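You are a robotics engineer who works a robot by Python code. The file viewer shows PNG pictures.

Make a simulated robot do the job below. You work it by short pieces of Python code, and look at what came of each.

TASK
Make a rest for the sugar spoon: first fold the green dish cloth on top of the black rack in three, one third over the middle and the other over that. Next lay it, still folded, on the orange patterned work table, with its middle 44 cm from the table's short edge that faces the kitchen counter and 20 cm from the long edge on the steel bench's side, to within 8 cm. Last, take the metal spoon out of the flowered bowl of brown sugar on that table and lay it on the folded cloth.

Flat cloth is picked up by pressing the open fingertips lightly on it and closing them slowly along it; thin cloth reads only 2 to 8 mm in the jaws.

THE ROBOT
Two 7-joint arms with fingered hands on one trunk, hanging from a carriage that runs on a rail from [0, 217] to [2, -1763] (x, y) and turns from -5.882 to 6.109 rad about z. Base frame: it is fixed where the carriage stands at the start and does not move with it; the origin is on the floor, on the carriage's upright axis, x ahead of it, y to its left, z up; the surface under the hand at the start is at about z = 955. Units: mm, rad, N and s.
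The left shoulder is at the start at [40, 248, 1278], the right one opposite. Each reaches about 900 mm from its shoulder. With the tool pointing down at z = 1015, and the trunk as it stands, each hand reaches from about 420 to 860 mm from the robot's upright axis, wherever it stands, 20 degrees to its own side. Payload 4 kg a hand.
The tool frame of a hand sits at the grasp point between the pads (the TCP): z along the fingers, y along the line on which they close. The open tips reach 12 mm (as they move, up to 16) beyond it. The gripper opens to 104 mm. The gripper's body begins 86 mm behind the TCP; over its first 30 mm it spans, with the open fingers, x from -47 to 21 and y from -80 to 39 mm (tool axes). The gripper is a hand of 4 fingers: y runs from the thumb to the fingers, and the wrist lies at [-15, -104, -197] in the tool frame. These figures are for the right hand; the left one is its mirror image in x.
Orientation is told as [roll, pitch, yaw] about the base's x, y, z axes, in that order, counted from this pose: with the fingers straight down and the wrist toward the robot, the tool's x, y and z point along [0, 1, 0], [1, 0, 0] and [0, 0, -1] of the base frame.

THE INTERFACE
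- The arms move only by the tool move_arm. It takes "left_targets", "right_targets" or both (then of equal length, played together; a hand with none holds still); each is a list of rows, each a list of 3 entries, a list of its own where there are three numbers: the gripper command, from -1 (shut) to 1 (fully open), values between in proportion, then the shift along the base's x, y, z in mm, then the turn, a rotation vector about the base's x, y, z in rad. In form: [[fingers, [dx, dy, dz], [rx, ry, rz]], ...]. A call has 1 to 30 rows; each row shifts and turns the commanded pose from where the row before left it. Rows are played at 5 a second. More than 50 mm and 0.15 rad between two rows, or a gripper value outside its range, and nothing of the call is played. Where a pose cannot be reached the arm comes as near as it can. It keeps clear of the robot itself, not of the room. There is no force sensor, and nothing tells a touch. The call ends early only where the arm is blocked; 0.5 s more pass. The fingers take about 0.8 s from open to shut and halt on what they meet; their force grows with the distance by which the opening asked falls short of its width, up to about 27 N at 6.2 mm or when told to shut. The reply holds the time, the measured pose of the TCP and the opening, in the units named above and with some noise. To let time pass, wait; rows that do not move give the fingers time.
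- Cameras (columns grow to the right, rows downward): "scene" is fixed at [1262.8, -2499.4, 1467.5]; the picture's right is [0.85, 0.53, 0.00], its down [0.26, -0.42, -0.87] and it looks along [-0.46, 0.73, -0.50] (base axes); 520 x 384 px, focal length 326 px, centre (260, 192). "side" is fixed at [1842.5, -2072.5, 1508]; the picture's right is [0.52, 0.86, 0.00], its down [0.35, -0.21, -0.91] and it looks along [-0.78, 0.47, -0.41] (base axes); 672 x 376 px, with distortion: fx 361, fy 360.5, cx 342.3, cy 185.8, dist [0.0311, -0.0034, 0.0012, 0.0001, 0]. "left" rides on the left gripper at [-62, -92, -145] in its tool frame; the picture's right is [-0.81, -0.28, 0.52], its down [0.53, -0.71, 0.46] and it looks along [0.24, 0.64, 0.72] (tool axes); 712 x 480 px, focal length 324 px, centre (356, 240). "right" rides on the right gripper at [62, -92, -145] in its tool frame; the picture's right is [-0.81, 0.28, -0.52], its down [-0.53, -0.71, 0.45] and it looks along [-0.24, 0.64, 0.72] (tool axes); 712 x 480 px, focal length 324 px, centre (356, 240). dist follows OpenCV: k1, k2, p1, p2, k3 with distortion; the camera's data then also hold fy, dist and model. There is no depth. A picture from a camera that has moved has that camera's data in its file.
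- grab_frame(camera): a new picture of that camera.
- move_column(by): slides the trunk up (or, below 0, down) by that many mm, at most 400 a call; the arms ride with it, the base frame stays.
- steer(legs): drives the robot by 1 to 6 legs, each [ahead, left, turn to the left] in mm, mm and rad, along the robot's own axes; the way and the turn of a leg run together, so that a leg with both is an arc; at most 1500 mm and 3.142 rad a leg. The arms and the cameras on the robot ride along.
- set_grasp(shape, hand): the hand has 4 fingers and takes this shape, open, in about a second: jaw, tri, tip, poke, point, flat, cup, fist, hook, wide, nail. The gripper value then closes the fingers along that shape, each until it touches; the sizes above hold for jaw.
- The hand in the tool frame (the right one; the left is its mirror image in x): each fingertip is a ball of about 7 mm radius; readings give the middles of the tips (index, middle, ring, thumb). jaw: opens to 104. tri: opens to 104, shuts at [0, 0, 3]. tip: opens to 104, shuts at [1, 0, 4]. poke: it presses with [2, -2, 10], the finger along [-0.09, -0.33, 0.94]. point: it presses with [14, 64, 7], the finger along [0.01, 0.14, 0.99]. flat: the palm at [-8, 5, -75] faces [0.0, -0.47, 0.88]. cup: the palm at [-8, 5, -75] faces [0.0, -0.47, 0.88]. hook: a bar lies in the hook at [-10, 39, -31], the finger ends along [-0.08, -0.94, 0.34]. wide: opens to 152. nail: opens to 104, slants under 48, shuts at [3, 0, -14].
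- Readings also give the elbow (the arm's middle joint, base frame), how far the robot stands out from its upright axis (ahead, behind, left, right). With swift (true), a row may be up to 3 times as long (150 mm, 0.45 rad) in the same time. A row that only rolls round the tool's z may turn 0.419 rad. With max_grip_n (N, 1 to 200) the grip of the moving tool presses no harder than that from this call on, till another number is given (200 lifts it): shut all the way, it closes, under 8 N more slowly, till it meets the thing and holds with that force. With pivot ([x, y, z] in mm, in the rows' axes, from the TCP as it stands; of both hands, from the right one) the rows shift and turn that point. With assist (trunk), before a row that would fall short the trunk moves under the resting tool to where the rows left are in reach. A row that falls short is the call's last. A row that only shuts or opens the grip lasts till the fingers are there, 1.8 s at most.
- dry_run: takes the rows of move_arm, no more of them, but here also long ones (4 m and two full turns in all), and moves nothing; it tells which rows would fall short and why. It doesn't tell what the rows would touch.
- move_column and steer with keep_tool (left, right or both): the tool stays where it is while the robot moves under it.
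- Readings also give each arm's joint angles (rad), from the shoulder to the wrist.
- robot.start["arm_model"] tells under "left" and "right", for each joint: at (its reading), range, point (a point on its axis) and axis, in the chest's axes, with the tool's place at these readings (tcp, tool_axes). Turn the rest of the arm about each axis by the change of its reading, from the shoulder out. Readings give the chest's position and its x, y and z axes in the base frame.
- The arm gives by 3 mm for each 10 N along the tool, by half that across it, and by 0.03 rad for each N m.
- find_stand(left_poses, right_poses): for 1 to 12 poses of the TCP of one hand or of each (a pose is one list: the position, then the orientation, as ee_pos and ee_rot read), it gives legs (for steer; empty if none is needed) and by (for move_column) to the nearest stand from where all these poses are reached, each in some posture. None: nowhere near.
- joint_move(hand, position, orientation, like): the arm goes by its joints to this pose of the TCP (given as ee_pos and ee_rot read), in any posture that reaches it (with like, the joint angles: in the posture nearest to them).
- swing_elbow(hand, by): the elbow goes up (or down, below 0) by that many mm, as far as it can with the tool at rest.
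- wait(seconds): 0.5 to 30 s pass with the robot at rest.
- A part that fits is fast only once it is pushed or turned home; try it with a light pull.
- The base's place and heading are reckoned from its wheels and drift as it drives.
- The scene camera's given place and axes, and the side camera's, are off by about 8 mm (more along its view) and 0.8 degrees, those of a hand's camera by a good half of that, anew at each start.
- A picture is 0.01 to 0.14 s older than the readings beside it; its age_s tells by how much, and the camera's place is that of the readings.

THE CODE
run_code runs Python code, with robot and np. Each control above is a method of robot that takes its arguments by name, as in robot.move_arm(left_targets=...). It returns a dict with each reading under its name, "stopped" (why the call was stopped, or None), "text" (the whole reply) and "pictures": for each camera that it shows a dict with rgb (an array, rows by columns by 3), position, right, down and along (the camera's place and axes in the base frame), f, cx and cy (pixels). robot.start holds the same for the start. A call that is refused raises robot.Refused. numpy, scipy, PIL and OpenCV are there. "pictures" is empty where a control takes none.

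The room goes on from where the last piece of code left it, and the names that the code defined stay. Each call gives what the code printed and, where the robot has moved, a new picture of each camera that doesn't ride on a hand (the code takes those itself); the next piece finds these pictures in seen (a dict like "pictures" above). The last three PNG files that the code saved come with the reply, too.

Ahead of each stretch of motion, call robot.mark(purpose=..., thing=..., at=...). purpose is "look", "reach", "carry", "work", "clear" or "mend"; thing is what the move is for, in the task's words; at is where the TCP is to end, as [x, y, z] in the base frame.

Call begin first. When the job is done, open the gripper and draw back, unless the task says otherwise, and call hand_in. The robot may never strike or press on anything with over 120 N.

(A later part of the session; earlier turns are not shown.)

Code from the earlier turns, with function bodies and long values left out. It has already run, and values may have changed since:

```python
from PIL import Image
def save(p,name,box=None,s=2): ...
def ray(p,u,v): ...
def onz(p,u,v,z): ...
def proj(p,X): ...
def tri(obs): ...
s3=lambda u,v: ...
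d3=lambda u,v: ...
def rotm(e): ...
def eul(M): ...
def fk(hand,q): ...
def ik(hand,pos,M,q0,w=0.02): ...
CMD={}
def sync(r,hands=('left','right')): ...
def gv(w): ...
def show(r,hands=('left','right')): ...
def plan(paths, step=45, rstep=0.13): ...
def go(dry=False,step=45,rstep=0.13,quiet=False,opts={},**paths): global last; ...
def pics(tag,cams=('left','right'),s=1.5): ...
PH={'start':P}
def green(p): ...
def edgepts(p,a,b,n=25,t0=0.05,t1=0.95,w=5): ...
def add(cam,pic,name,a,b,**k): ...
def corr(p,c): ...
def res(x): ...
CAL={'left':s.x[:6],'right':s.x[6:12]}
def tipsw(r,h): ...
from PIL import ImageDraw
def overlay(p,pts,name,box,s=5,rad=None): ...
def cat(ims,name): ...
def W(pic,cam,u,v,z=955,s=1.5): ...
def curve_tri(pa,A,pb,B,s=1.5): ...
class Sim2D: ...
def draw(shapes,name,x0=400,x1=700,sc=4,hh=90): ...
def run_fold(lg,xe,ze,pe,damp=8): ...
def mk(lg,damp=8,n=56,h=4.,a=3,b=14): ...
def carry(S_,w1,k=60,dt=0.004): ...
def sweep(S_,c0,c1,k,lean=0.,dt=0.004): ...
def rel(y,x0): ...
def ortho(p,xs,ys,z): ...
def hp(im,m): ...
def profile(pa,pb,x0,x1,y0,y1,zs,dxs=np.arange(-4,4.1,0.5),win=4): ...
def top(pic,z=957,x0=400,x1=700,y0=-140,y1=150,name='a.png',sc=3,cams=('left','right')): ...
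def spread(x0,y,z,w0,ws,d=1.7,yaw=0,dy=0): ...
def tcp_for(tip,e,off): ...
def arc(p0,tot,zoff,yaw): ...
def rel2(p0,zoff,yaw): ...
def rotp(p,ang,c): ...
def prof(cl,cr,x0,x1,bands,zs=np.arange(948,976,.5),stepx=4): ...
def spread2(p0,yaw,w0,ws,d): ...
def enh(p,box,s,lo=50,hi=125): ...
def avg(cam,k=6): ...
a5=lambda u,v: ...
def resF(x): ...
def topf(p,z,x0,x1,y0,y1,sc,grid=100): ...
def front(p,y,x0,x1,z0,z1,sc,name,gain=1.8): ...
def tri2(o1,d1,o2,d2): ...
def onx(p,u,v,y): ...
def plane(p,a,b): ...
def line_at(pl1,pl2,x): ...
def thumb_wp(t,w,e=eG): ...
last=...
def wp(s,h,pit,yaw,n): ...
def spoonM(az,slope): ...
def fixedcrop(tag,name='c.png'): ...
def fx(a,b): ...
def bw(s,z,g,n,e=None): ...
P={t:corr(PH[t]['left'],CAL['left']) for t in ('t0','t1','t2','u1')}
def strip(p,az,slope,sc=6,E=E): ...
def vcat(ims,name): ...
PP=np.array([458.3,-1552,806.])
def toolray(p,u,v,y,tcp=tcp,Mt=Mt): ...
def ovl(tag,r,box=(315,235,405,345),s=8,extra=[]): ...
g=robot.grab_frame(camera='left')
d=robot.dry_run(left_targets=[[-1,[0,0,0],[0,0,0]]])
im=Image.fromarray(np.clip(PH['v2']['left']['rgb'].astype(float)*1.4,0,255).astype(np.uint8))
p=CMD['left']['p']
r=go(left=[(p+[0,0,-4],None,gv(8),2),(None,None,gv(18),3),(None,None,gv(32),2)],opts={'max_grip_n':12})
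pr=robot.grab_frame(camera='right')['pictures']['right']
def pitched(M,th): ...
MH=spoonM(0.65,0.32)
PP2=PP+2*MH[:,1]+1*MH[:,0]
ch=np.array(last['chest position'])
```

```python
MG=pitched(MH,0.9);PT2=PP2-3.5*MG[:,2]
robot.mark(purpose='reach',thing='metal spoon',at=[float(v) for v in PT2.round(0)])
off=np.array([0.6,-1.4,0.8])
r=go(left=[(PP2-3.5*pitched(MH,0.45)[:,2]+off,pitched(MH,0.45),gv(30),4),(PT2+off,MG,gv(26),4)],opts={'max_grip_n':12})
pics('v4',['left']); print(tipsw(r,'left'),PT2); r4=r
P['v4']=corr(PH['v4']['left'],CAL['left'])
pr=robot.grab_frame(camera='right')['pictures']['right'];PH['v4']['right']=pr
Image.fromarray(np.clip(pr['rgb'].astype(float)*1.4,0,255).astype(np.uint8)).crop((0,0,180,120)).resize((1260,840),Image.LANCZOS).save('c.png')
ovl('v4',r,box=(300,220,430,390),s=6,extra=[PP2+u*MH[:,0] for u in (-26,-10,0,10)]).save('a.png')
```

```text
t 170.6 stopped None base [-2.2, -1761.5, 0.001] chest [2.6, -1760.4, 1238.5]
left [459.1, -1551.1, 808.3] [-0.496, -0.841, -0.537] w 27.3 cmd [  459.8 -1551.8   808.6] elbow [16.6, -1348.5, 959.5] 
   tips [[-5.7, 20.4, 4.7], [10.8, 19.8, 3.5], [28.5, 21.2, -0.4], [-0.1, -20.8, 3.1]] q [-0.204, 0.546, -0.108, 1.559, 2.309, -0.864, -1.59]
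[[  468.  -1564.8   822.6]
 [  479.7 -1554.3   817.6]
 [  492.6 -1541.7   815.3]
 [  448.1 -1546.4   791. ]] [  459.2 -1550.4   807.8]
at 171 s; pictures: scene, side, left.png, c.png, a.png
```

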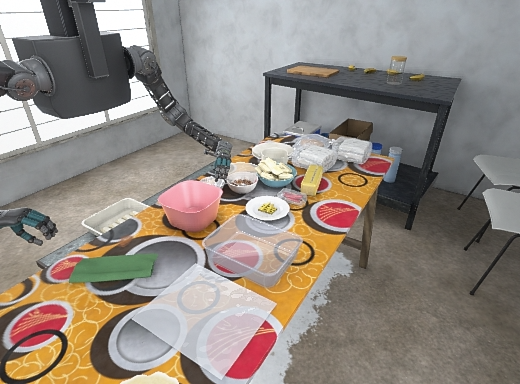

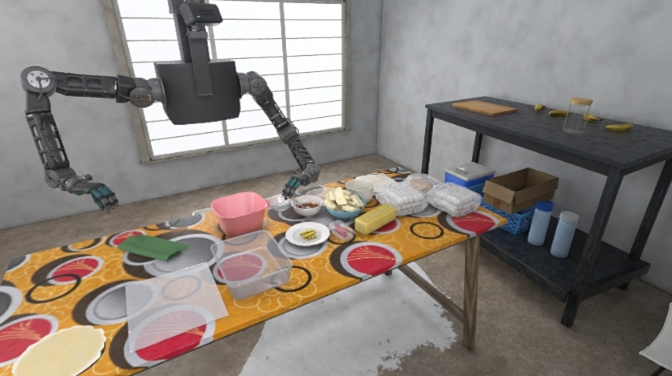

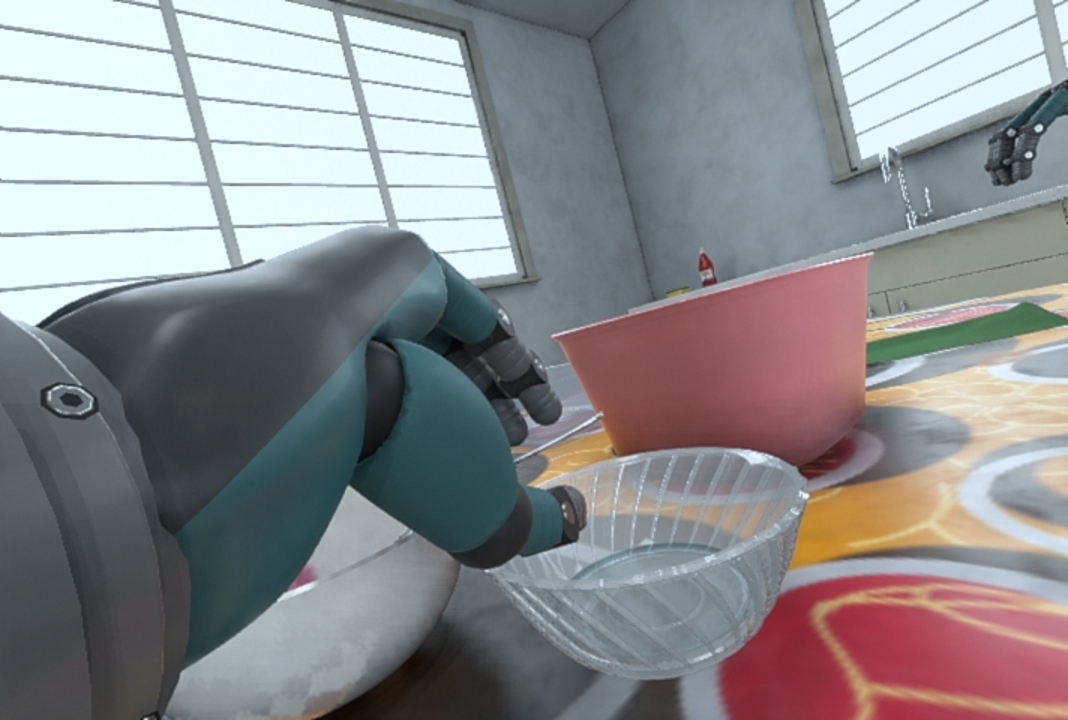

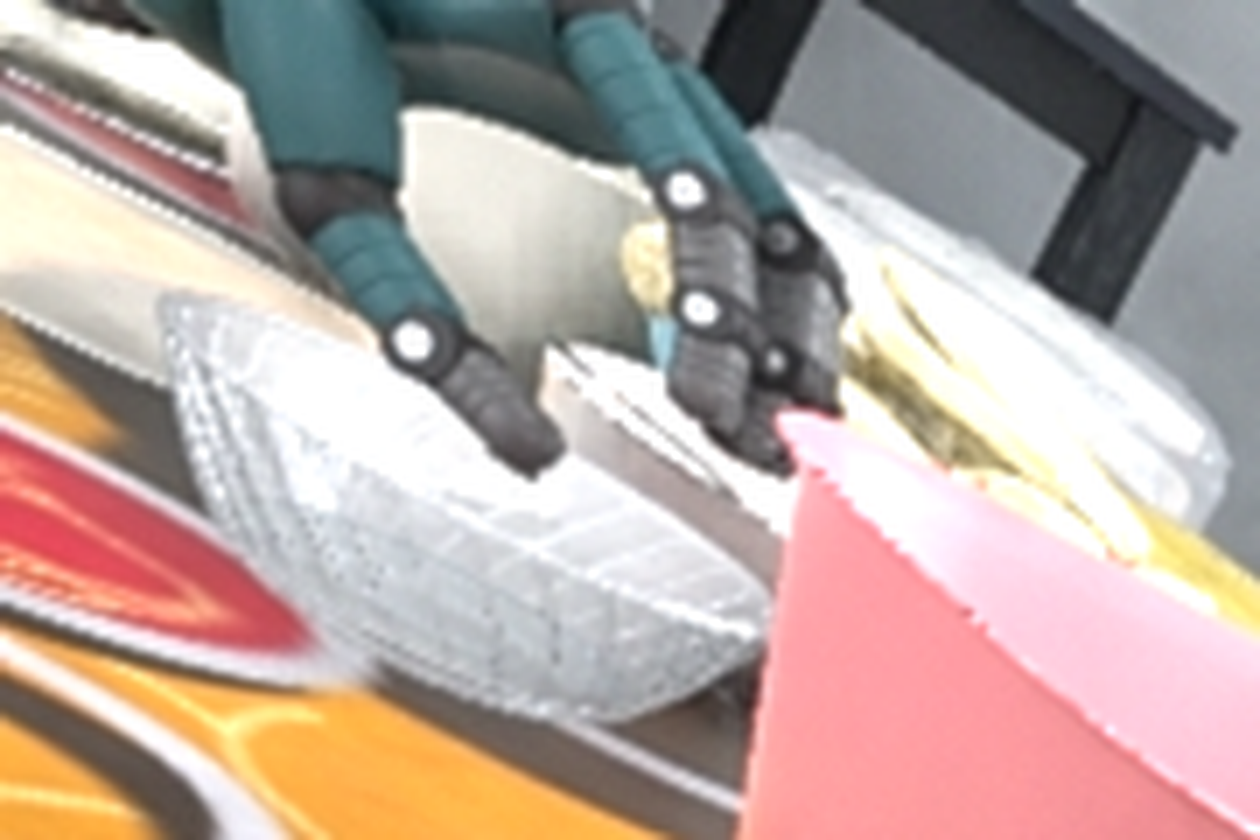

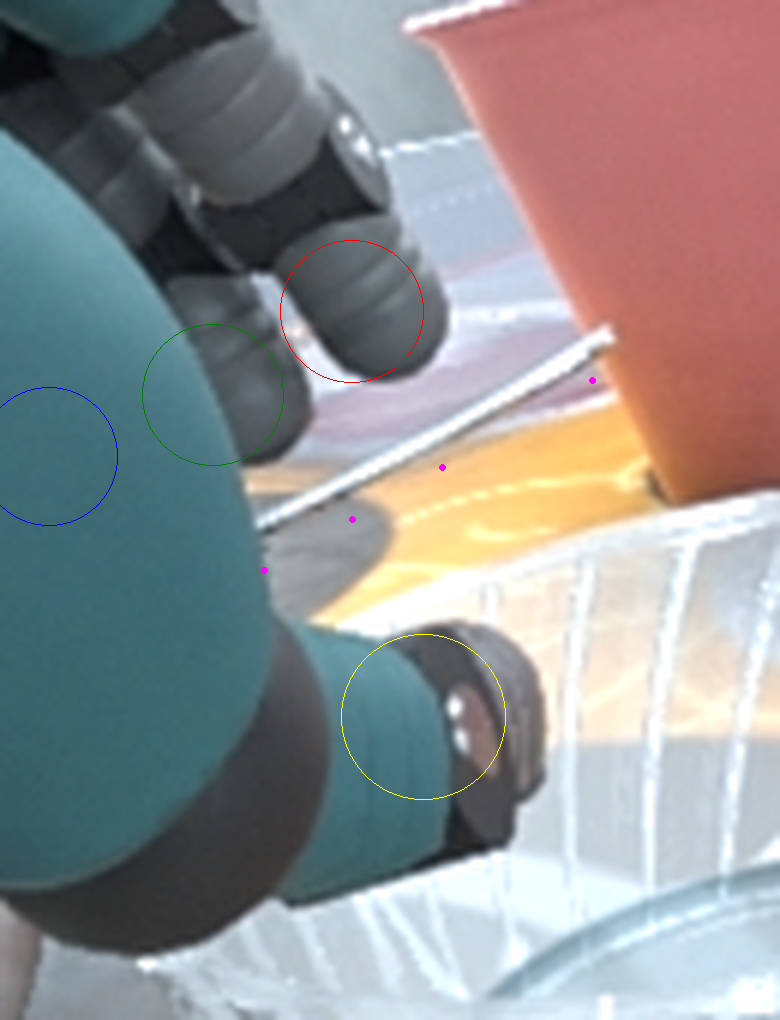

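```python
p=CMD['left']['p']-3.4*MG[:,2]+1.5*MG[:,1]
r=go(left=[(p,None,gv(22),2),(None,None,gv(6),3),(None,None,-1,1),(None,None,-1,2)],opts={'max_grip_n':12})
pics('v5',['left']); print(tipsw(r,'left'))
pr=robot.grab_frame(camera='right')['pictures']['right'];PH['v5']['right']=pr
Image.fromarray(np.clip(pr['rgb'].astype(float)*1.4,0,255).astype(np.uint8)).crop((0,0,180,120)).resize((1260,840),Image.LANCZOS).save('c.png')
ovl('v5',r,box=(300,220,430,390),s=6).save('a.png')
print(robot.dry_run(left_targets=[[-1,[0,0,0],[0,0,0]]])['text'])
```

```text
t 174.7 stopped None base [-2.2, -1761.5, 0.001] chest [2.6, -1760.5, 1238.5]
left [459.5, -1548.4, 810.9] [-0.494, -0.839, -0.54] w 0.1 cmd [  459.5 -1549.8   811.7] elbow [13.6, -1343.8, 961.2] 
   tips [[-6.1, 5.1, 3.4], [11.6, 6.0, 3.0], [28.1, 7.1, -0.2], [-0.5, -4.0, 2.0]] q [-0.204, 0.555, -0.106, 1.567, 2.307, -0.862, -1.578]
[[  458.9 -1556.2   814.6]
 [  472.7 -1546.    809.9]
 [  484.7 -1534.6   807.4]
 [  457.5 -1548.8   806.9]]
every row is in reach
left fingertips at the last pose, as now bent (base frame): [[458.0, -1557.0, 815.0], [471.0, -1547.0, 810.0], [484.0, -1536.0, 808.0], [457.0, -1549.0, 807.0]]
at 178 s; pictures: scene, side, left.png, c.png, a.png
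```

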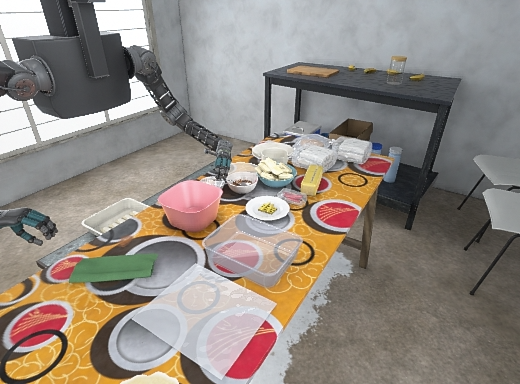

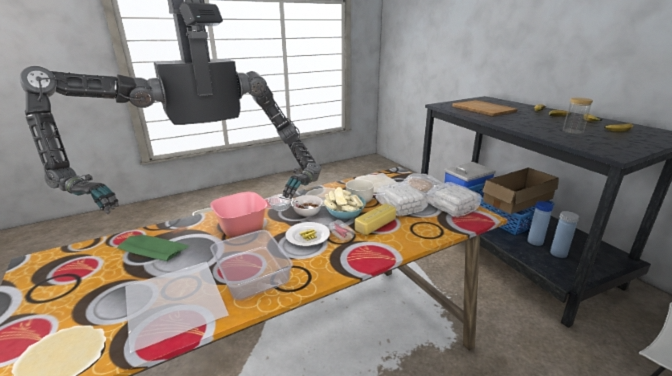

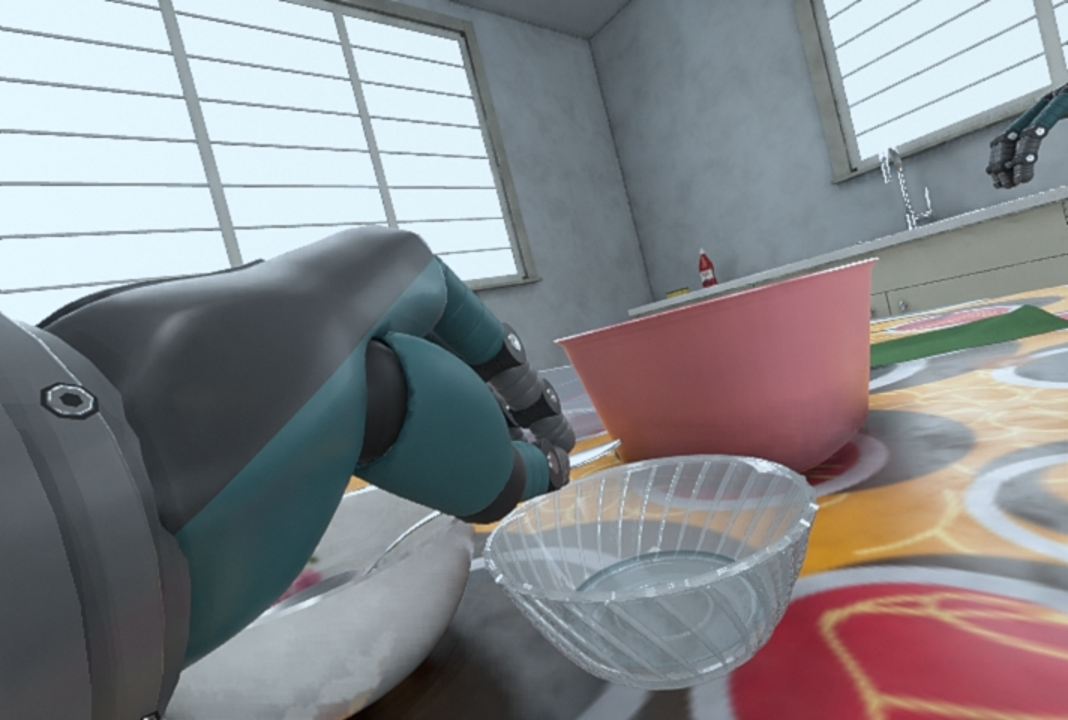

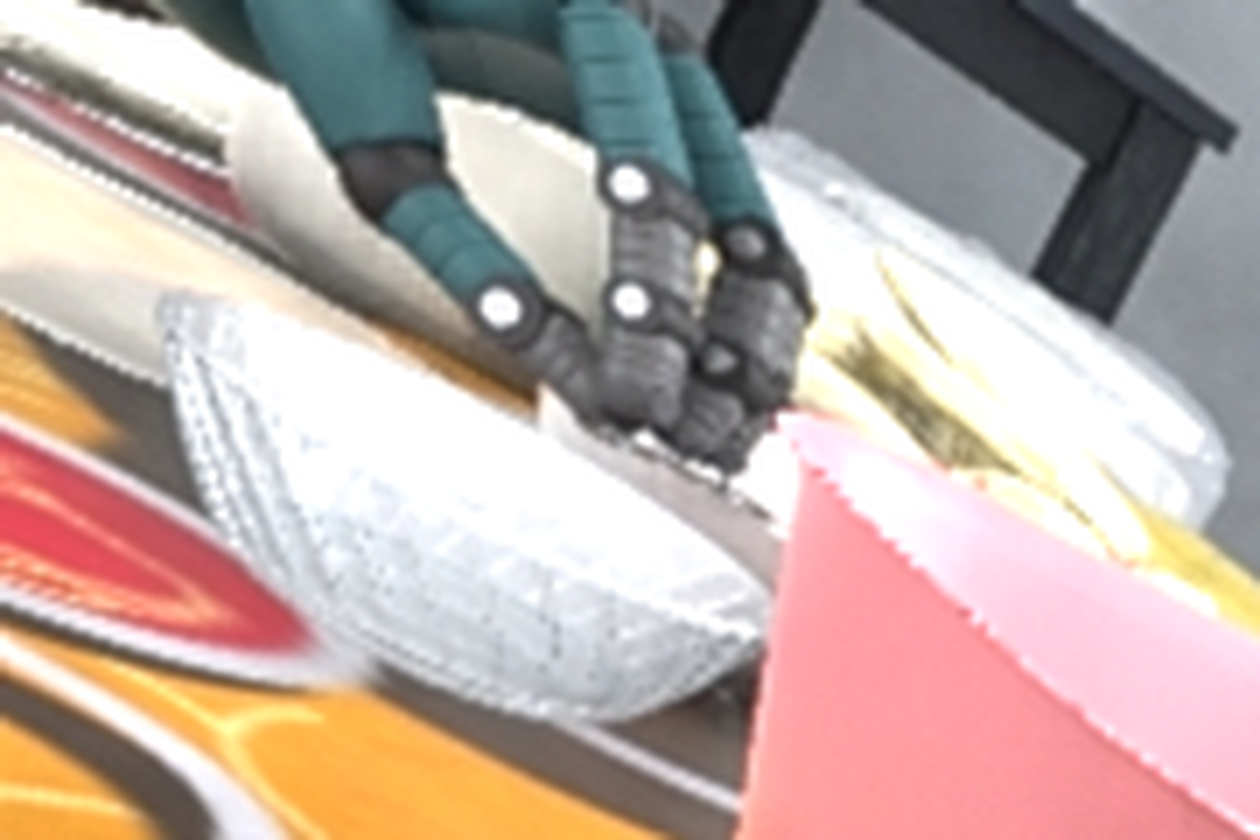

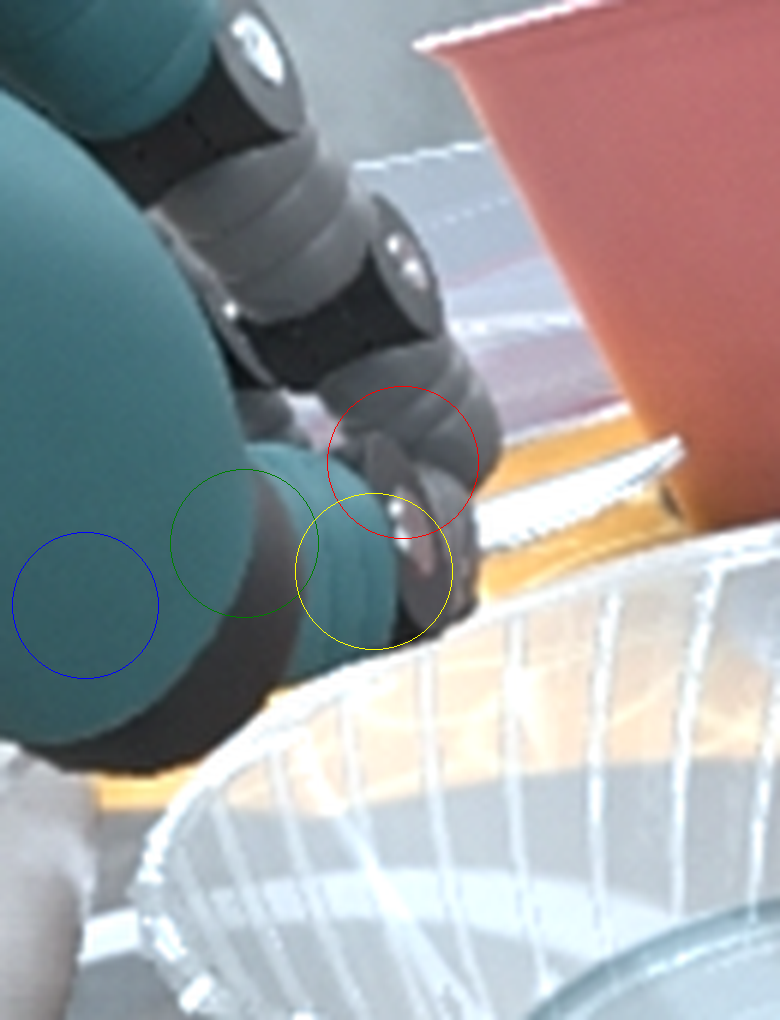

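```python
ims=[topf(corr(PH[t]['left'],CAL['left']),862,300,700,-1950,-1550,1.4,grid=50) for t in ('t1','t2','u1')]
cat(ims,'a.png')
# end-on grasp pose for the right hand
ch=np.array(last['chest position'])
for pit in (-0.9,-1.0,-1.1):
    e=[0,pit,0.64];Mr=rotm(e);T=np.array([459,-1551,809.5])-3*Mr[:,2]
    q=np.array(last['right_joint angles'])
    for pnt,ee in [([400,-1950,950],[0,-0.7,0.64]),([400,-1700,940],[0,-0.8,0.64]),([400,-1600,840],e),(T,e)]:
        q,e1,e2,pts=ik('right',np.array(pnt)-ch,rotm(ee),q)
    print(pit,q.round(2),round(e1,1),[(p+ch).round(0) for p in pts[3:]],'cam',(T+Mr@[62,-92,-145]).round(0),'body',(T+Mr@[-47,-80,-86]).round(0),(T+Mr@[-47,-80,-116]).round(0))
go(dry=True,right=[([390,-2000,940],[0,-0.7,0.64],None),([395,-1700,935],[0,-0.85,0.64],None),([400,-1600,840],[0,-1.0,0.64],None),([457,-1552,811],None,None)])
```

```text
-0.9 [ 0.4  0.1 -1.4  1.4  1.8  0.7 -1.3] 0.0 [array([  187., -2019.,   947.]), array([  228., -1922.,   898.]), array([  290., -1695.,   852.]), array([  334., -1663.,   851.])] cam [  283. -1605.   829.] body [  391. -1660.   802.] [  372. -1674.   821.]
-1.0 [ 0.5  0.1 -1.5  1.3  1.7  0.8 -1.1] 0.0 [array([  201., -2016.,   954.]), array([  238., -1921.,   897.]), array([  287., -1697.,   830.]), array([  332., -1665.,   834.])] cam [  282. -1605.   812.] body [  392. -1659.   790.] [  372. -1674.   806.]
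-1.1 [ 0.6  0.1 -1.6  1.2  1.6  0.9 -0.9] 0.0 [array([  211., -2007.,   959.]), array([  245., -1917.,   894.]), array([  287., -1698.,   807.]), array([  330., -1666.,   817.])] cam [  283. -1605.   795.] body [  394. -1658.   779.] [  373. -1674.   792.]
18 rows: every row is in reach
right fingertips at the last pose, as now bent (base frame): [[468.0, -1536.0, 834.0], [478.0, -1550.0, 834.0], [486.0, -1565.0, 836.0], [446.0, -1560.0, 785.0]]
at 178 s; pictures: scene, side, a.png
```

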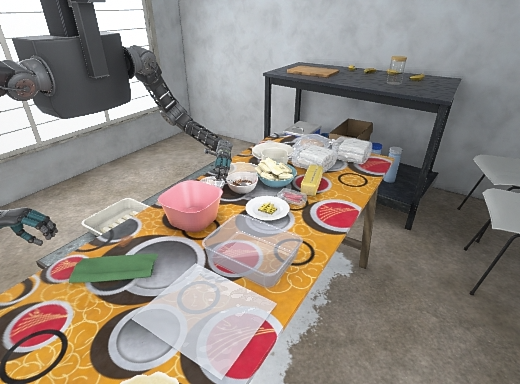

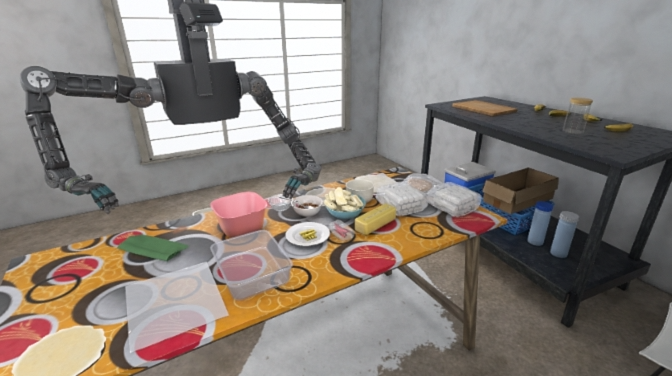

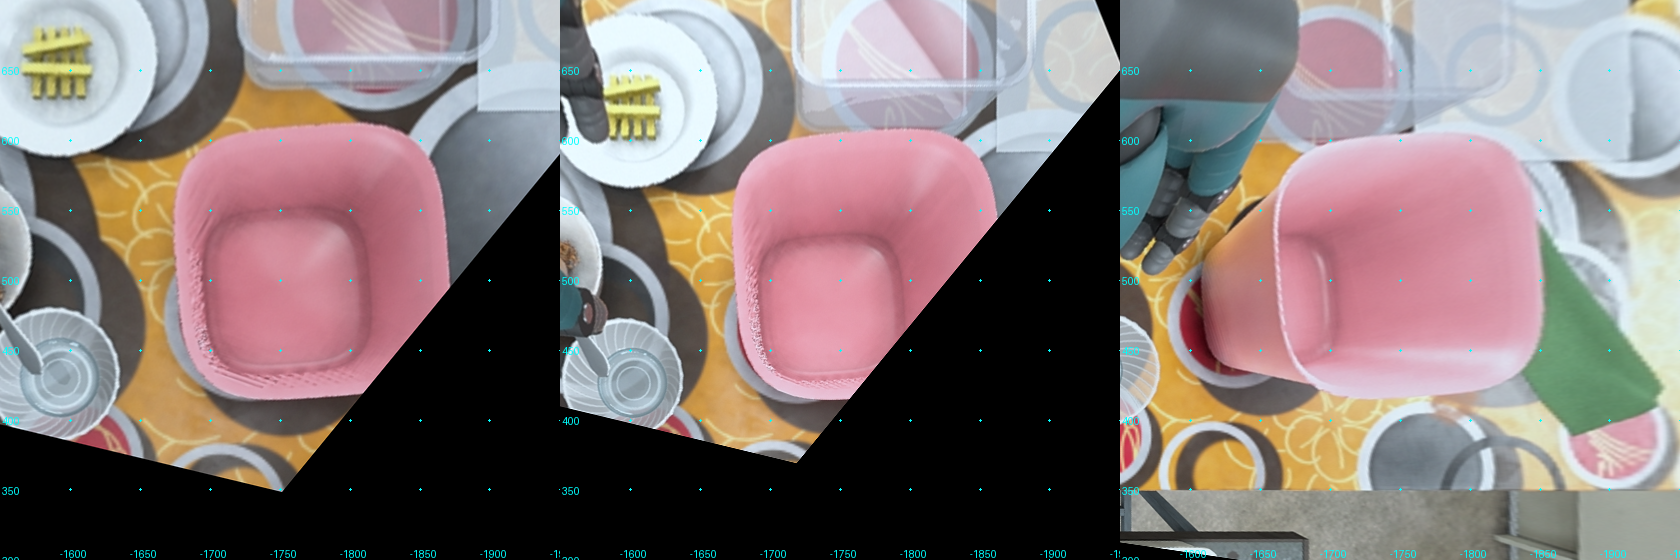

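```python
robot.mark(purpose='mend',thing='metal spoon',at=[407,-1590,835])
pL=CMD['left']['p'];ML=spoonM(0.70,0.40)
eE=[0,-0.95,0.64]
L=[(pL+[0,1,14],None,-1,3),(pL+[0,8,40],None,gv(10),2),([495,-1480,910],pitched(MH,0.35),gv(30),6),([520,-1440,935],ML,gv(40),4),(None,None,None,4)]
R=[([372,-2120,925],[0,-0.65,0.65],None,3),([380,-2035,940],[0,-0.68,0.65],None,2),([385,-1775,940],[0,-0.8,0.64],gv(34),6),([385,-1630,905],[0,-0.9,0.64],gv(32),4),([407,-1590,835],eE,gv(32),4)]
d=go(dry=True,left=L,right=R)
if 'every row is in reach' in d['text']:
    r=go(left=L,right=R,opts={'max_grip_n':12})
    pics('w0'); print(tipsw(r,'right')); rw0=r
```

```text
19 rows: every row is in reach
left fingertips at the last pose, as now bent (base frame): [[517.0, -1448.0, 934.0], [529.0, -1438.0, 927.0], [543.0, -1428.0, 923.0], [516.0, -1437.0, 933.0]]
right fingertips at the last pose, as now bent (base frame): [[419.0, -1574.0, 857.0], [429.0, -1588.0, 857.0], [437.0, -1603.0, 859.0], [395.0, -1600.0, 809.0]]
t 181.9 stopped None base [-2.2, -1761.5, 0.001] chest [2.7, -1760.2, 1239.9]
left [520.5, -1439.2, 933.6] [-0.402, -0.001, -0.872] w 39.7 cmd [  520. -1440.   935.] elbow [172.1, -1244.9, 1102.1] 
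   tips [[-5.5, 27.4, 3.7], [10.7, 26.6, 3.4], [28.5, 27.0, 0.3], [-0.2, -27.7, 3.8]] q [0.63, 1.009, -0.607, 1.485, 1.803, -1.311, -0.578]
right [407.0, -1591.4, 836.1] [0.002, -0.954, 0.636] w 34.6 cmd [  407. -1590.   835.] elbow [103.3, -2056.5, 922.5] 
   tips [[6.1, 23.6, 3.7], [-11.1, 24.3, 3.8], [-28.8, 24.5, -0.1], [-0.1, -23.4, 3.3]] q [0.166, 0.237, -1.222, 1.651, 1.621, 0.574, -1.368]
[[  416.8 -1576.6   853.2]
 [  427.4 -1590.1   853.7]
 [  435.5 -1606.2   856.1]
 [  398.3 -1597.9   815.1]]
at 182 s; pictures: scene, side, left.png, right.png
```

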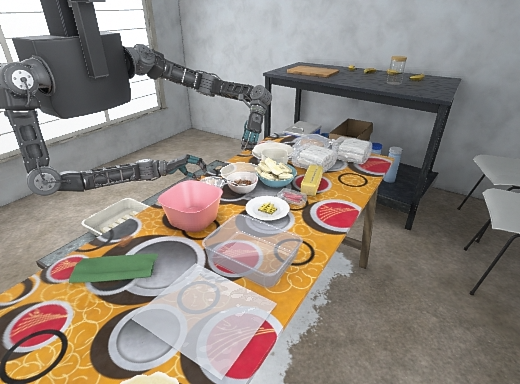

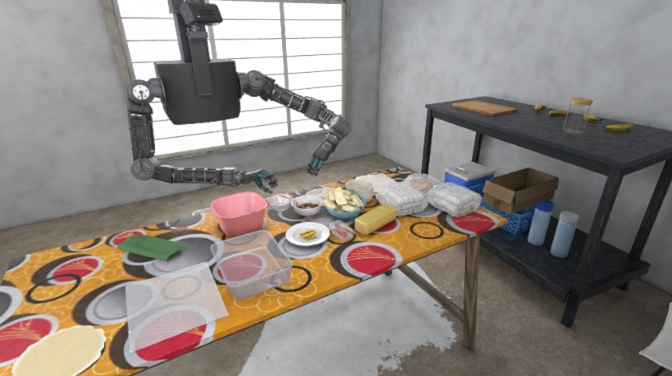

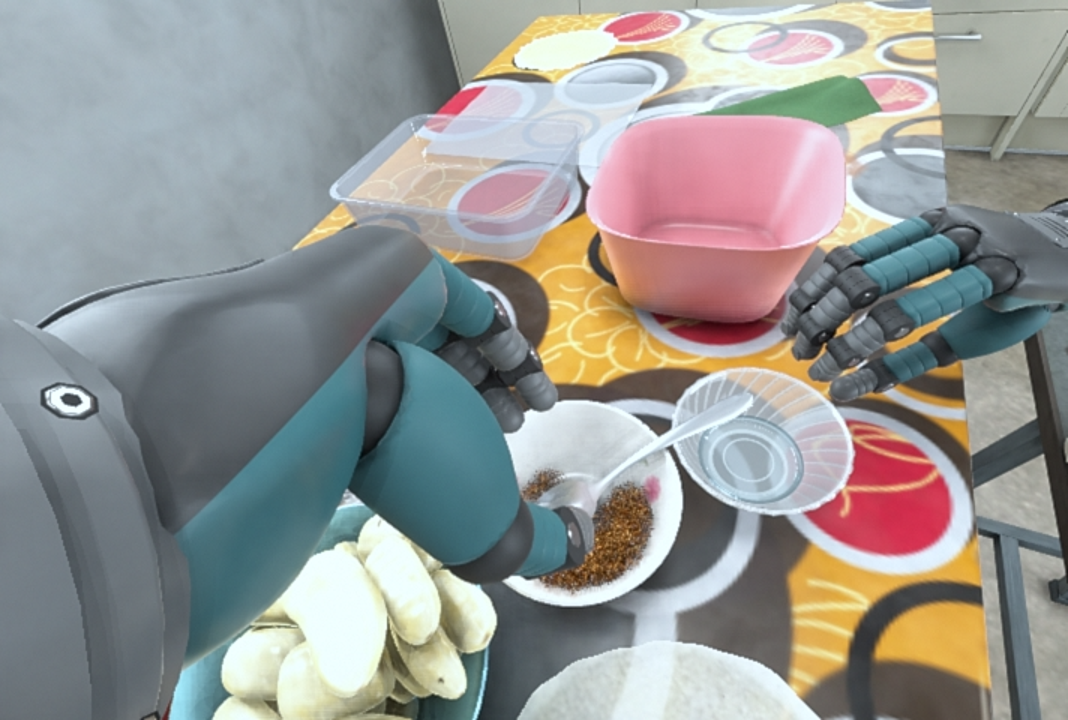

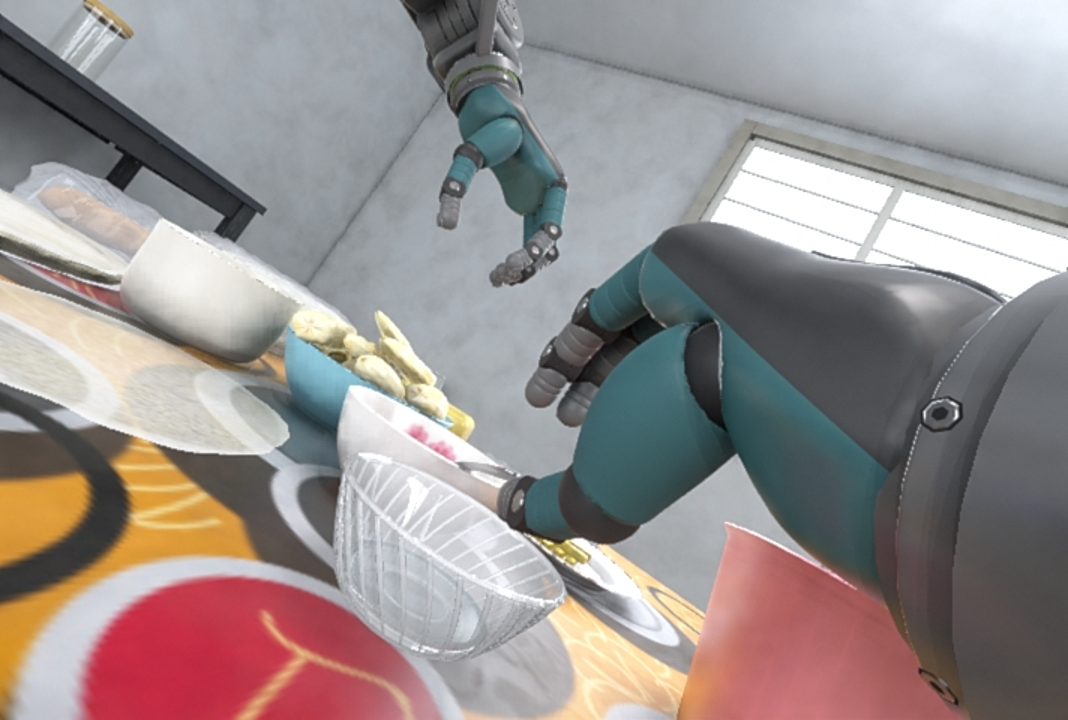

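```python
def ovl2(tag,cam,T,box,s,extra=[],gain=1.2):
    p=corr(PH[tag][cam],CAL[cam])
    im=Image.fromarray(np.clip(p['rgb'].astype(float)*gain,0,255).astype(np.uint8)).crop(box);im=im.resize((im.width*s,im.height*s),Image.LANCZOS);d=ImageDraw.Draw(im)
    for X,c in zip(T,('red','green','blue','yellow')):
        uv=proj(p,X[None])[:,0];rad=7*324/((X-p['position'])@p['along'])*s;u=(uv[0]-box[0])*s;v=(uv[1]-box[1])*s
        d.ellipse([u-rad,v-rad,u+rad,v+rad],outline=c)
    for X in extra:
        uv=proj(p,np.array(X)[None])[:,0];u=(uv[0]-box[0])*s;v=(uv[1]-box[1])*s;d.ellipse([u-3,v-3,u+3,v+3],fill='magenta')
    return im
T=tipsw(rw0,'right')
ovl2('w0','left',T,(380,190,620,350),6,gain=1.0).save('a.png')
ovl2('w0','right',T,(260,220,420,380),7,gain=1.0).save('b.png')
print(corr(PH['w0']['left'],CAL['left'])['position'],corr(PH['w0']['right'],CAL['right'])['position'])
```

```text
[  464.  -1372.3  1089.8] [  229.7 -1648.    838.8]
at 182 s; pictures: a.png, b.png
```

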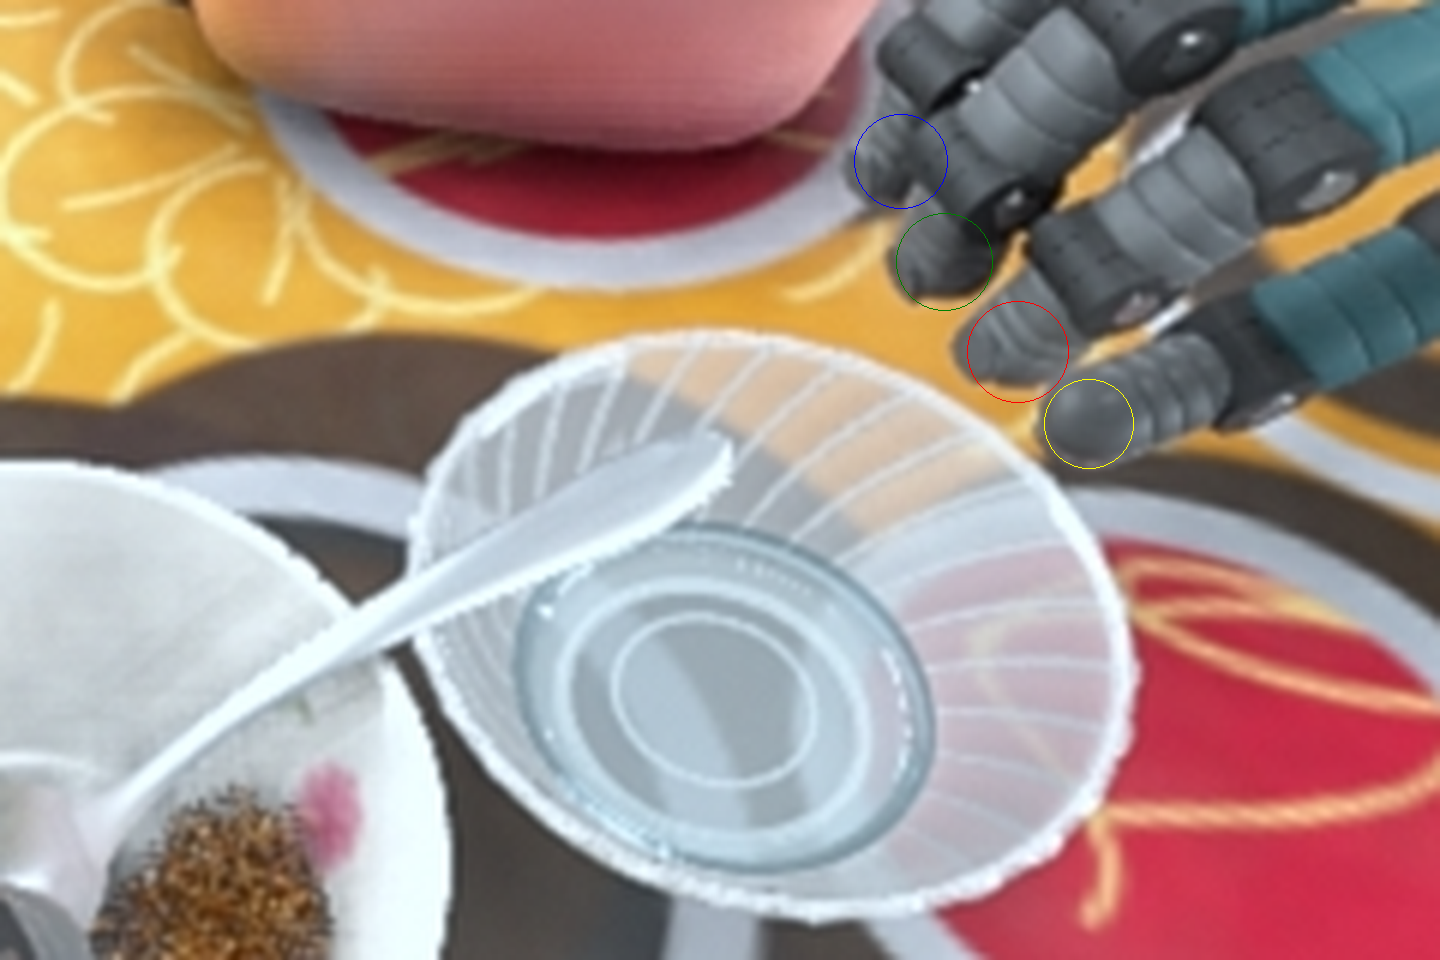

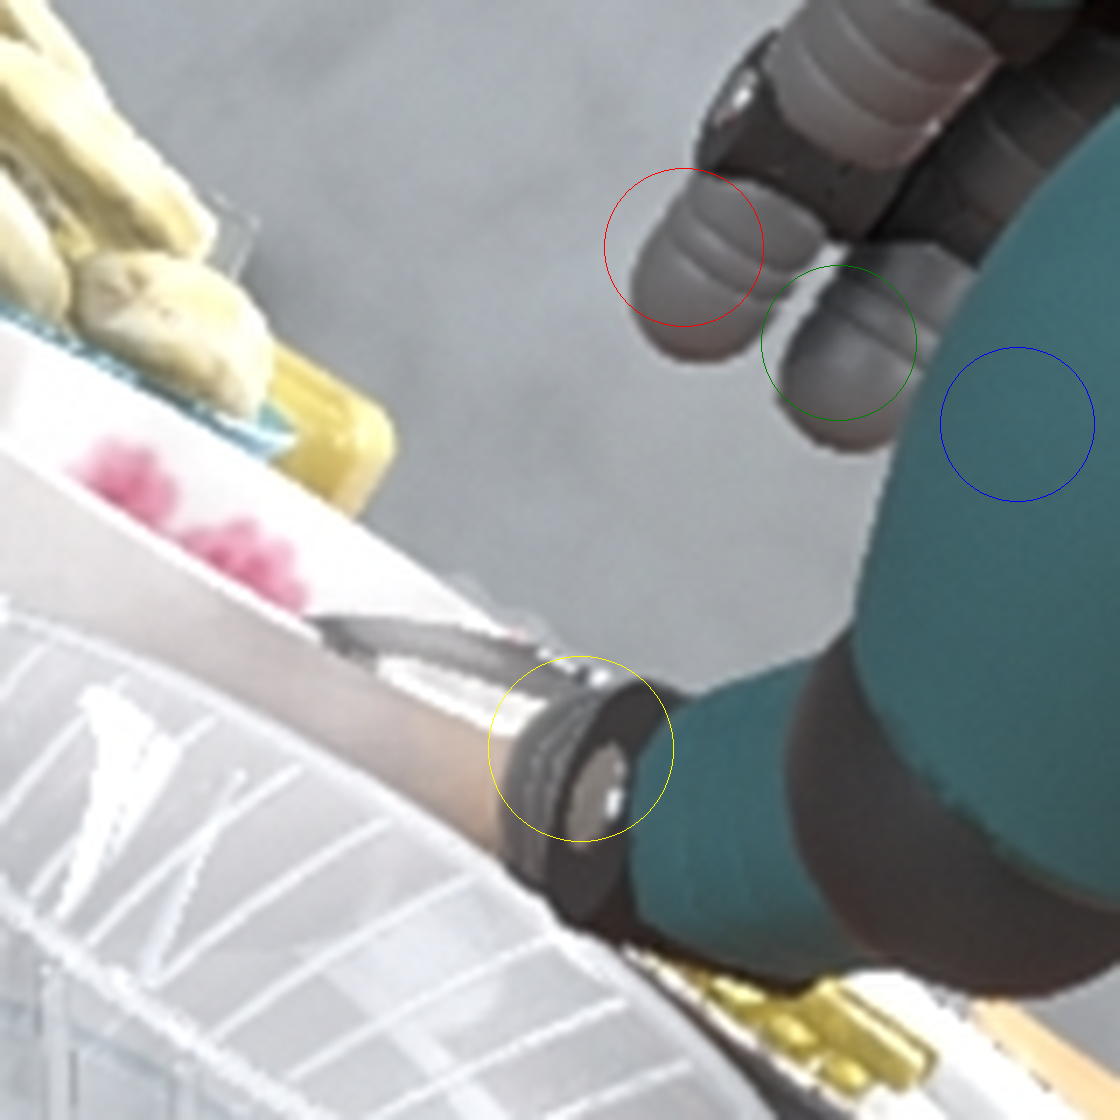

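```python
pl=corr(PH['w0']['left'],CAL['left']);pr=corr(PH['w0']['right'],CAL['right'])
Lp=lambda u,v:(380+u/6,190+v/6); Rp=lambda u,v:(260+u/7-3,220+v/7-5)
print('end',tri([(pl,*Lp(728,452)),(pr,*Rp(612,680))]))
# handle plane from the left view against the handle's centre line in the right view
def hit(p,uv,pl_):
    o,d=ray(p,*uv);return o+d*(pl_[1]-pl_[0]@o)/(pl_[0]@d)
def pln(p,a,b):
    o,d1=ray(p,*a);_,d2=ray(p,*b);n=np.cross(d1,d2);n/=np.linalg.norm(n);return n,n@o
PLN=pln(pl,Lp(700,465),Lp(400,610))
for uv in [(600,682),(520,655),(450,640),(380,633),(335,635)]: print(uv,hit(pr,Rp(*uv),PLN).round(1))
for uv,z in [((728,452),817),((640,495),812),((560,532),808),((365,630),794),((110,820),765)]: print(uv,onz(pl,*Lp(*uv),z))
# rim height from both views
for z in (786,790,794):
    pts=np.array([onz(pl,*Lp(*uv),z) for uv in [(0,462),(120,472),(250,530),(420,740),(452,880)]]+[onz(pl,u/1.5,v/1.5,z) for u,v in [(650,572),(580,606),(520,592),(550,402)]])
    A=np.c_[2*pts[:,:2],np.ones(len(pts))];s=np.linalg.lstsq(A,(pts[:,:2]**2).sum(1),rcond=None)[0];c=s[:2];rad=np.sqrt(s[2]+c@c)
    th=np.linspace(0,2*np.pi,90);ring=np.c_[c[0]+rad*np.cos(th),c[1]+rad*np.sin(th),np.zeros(90)+z];print(z,c,rad)
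    if z==790: ovl2('w0','right',T,(210,220,420,380),6,extra=list(ring),gain=1.0).save('b.png')
```

```text
end (array([  448.4, -1577.2,   816.1]), [1.3, 1.3])
(600, 682) [  445.5 -1578.3   816.4]
(520, 655) [  461.1 -1564.2   812.3]
(450, 640) [  477.  -1550.1   807.4]
(380, 633) [  495.6 -1534.3   800.8]
(335, 635) [  509.3 -1523.1   795.3]
(728, 452) [  448.1 -1575.    817. ]
(640, 495) [  459.2 -1566.2   812. ]
(560, 532) [  469.5 -1558.1   808. ]
(365, 630) [  495.4 -1538.4   794. ]
(110, 820) [  529.9 -1503.8   765. ]
786 [  543.3 -1489.9] 71.09702106510613
790 [  542.3 -1488.3] 70.16104460057686
794 [  541.3 -1486.8] 69.22506813603026
at 182 s; pictures: b.png
```

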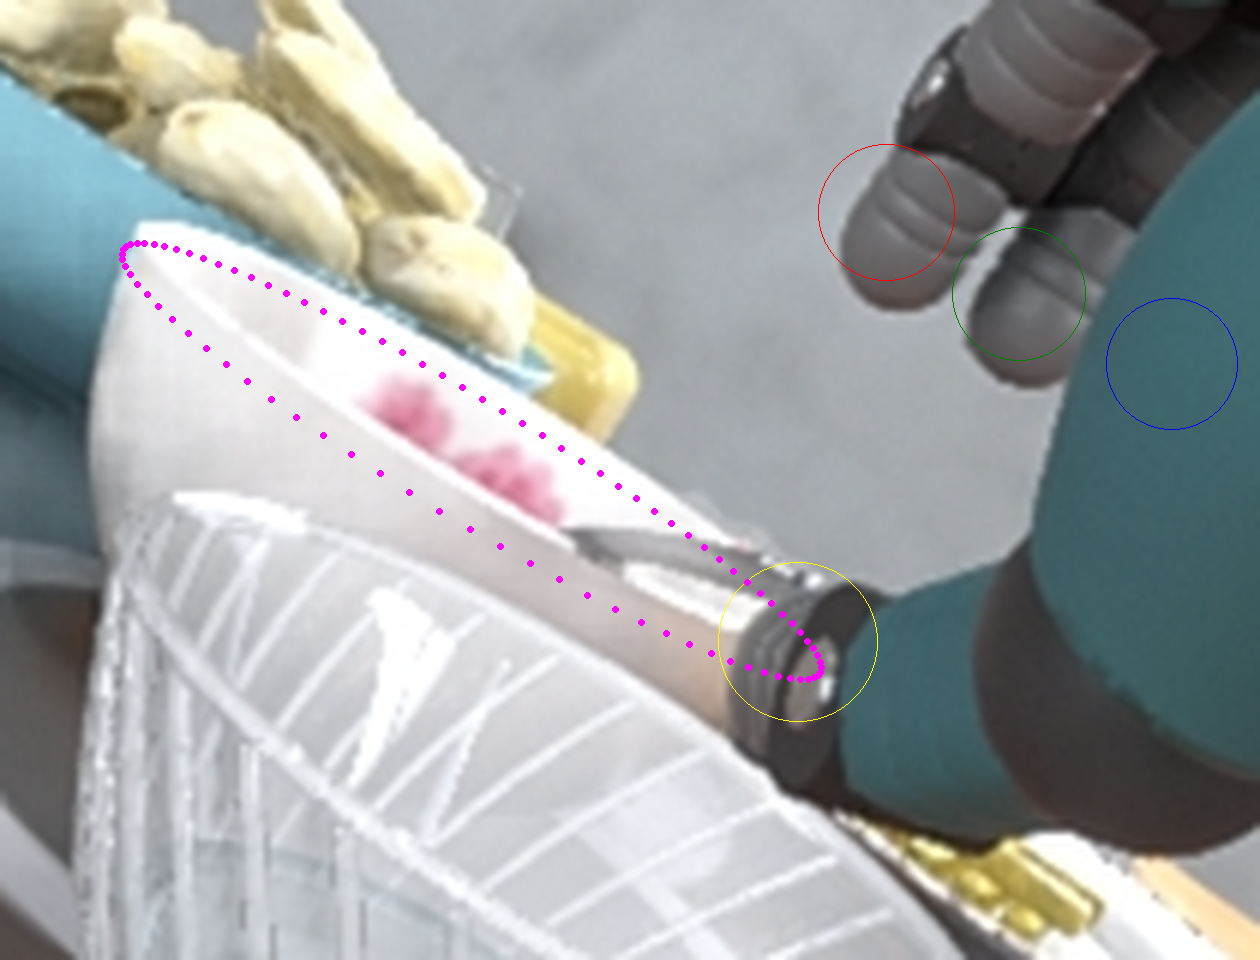

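```python
ims=[]
for z in (781,790):
    pts=np.array([onz(pl,*Lp(*uv),z) for uv in [(410,560),(470,410),(700,330),(930,380),(1100,540),(1137,690),(1050,860),(830,920),(600,850),(450,690)]])
    A=np.c_[2*pts[:,:2],np.ones(len(pts))];s=np.linalg.lstsq(A,(pts[:,:2]**2).sum(1),rcond=None)[0];c=s[:2];rad=np.sqrt(s[2]+c@c)
    th=np.linspace(0,2*np.pi,60);ring=np.c_[c[0]+rad*np.cos(th),c[1]+rad*np.sin(th),np.zeros(60)+z];print(z,c,rad)
    ims.append(ovl2('w0','right',T,(210,270,400,450),4,extra=list(ring),gain=1.0))
cat(ims,'b.png')
```

```text
781 [  437.1 -1574.4] 57.28794392054566
790 [  437.8 -1568.5] 55.618504339954384
at 182 s; pictures: b.png
```

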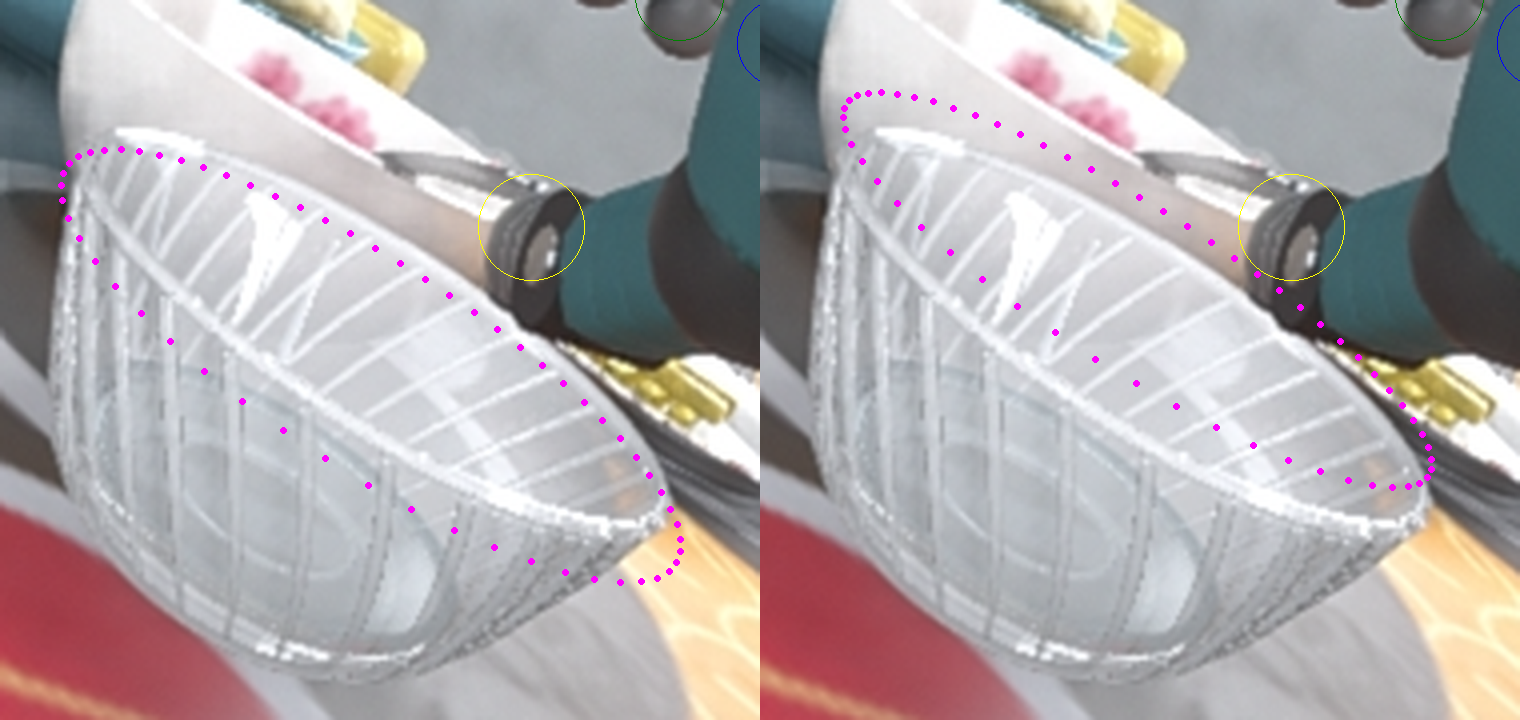

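```python
tR=np.array(rw0['right_ee_pos']);MR=rotm(rw0['right_ee_rot'])
for n,uv in {'tip':Lp(1089,423),'distal joint':Lp(1262,362),'ring':(938/1.5,349/1.5),'base':(990/1.5,328/1.5),'base2':(1030/1.5,312/1.5)}.items():
    X=hit(pl,uv,(MR[:,0],MR[:,0]@tR));print(n,(MR.T@(X-tR)).round(1),(X-tR).round(1))
# from the right hand's own earlier view of the left hand (opening 63)
p2=corr(PH['s2']['right'],CAL['right']);tL=np.array([511.0,11.7,985.7]);ML2=rotm([-0.006,-0.002,0.052])
for n,(u,v) in {'tip':(562,745),'distal':(582,690),'ring':(637,612),'ring back':(612,592),'base back':(660,548),'base back2':(700,525),'heel':(662,480),'flange':(640,410)}.items():
    X=hit(p2,(140+u/4,v/4),(ML2[:,0],ML2[:,0]@tL));a=ML2.T@(X-tL);print(n,a.round(1),'h at .95:',round(a[1]*np.sin(.95)-a[2]*np.cos(.95),1),'back',round(-a[1]*np.cos(.95)-a[2]*np.sin(.95),1))
```

```text
tip [ -0.  -22.7   3.2] [ -8.5  -6.3 -20.4]
distal joint [ -0.  -34.8 -21.1] [-30.  -22.2 -16.2]
ring [ -0.  -38.7 -51.5] [-51.8 -38.3  -1.8]
base [ -0.  -49.  -79.1] [-74.6 -55.3   5.8]
base2 [ -0.  -56.8 -99.6] [-91.7 -68.   11.3]
tip [  0.  -37.9   4. ] h at .95: -33.1 back 18.8
distal [  0.  -42.6 -17. ] h at .95: -24.8 back 38.6
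ring [  0.  -41.3 -52.1] h at .95: -3.3 back 66.4
ring back [  0.  -52.6 -52.7] h at .95: -12.1 back 73.5
base back [  0.  -46.9 -75.9] h at .95: 6.1 back 89.0
base back2 [  0.  -39.4 -91.5] h at .95: 21.1 back 97.3
heel [  0.  -59.2 -96. ] h at .95: 7.7 back 112.5
flange [   0.   -78.3 -110.8] h at .95: 0.7 back 135.7
at 182 s; pictures: none, as the robot has not moved
```

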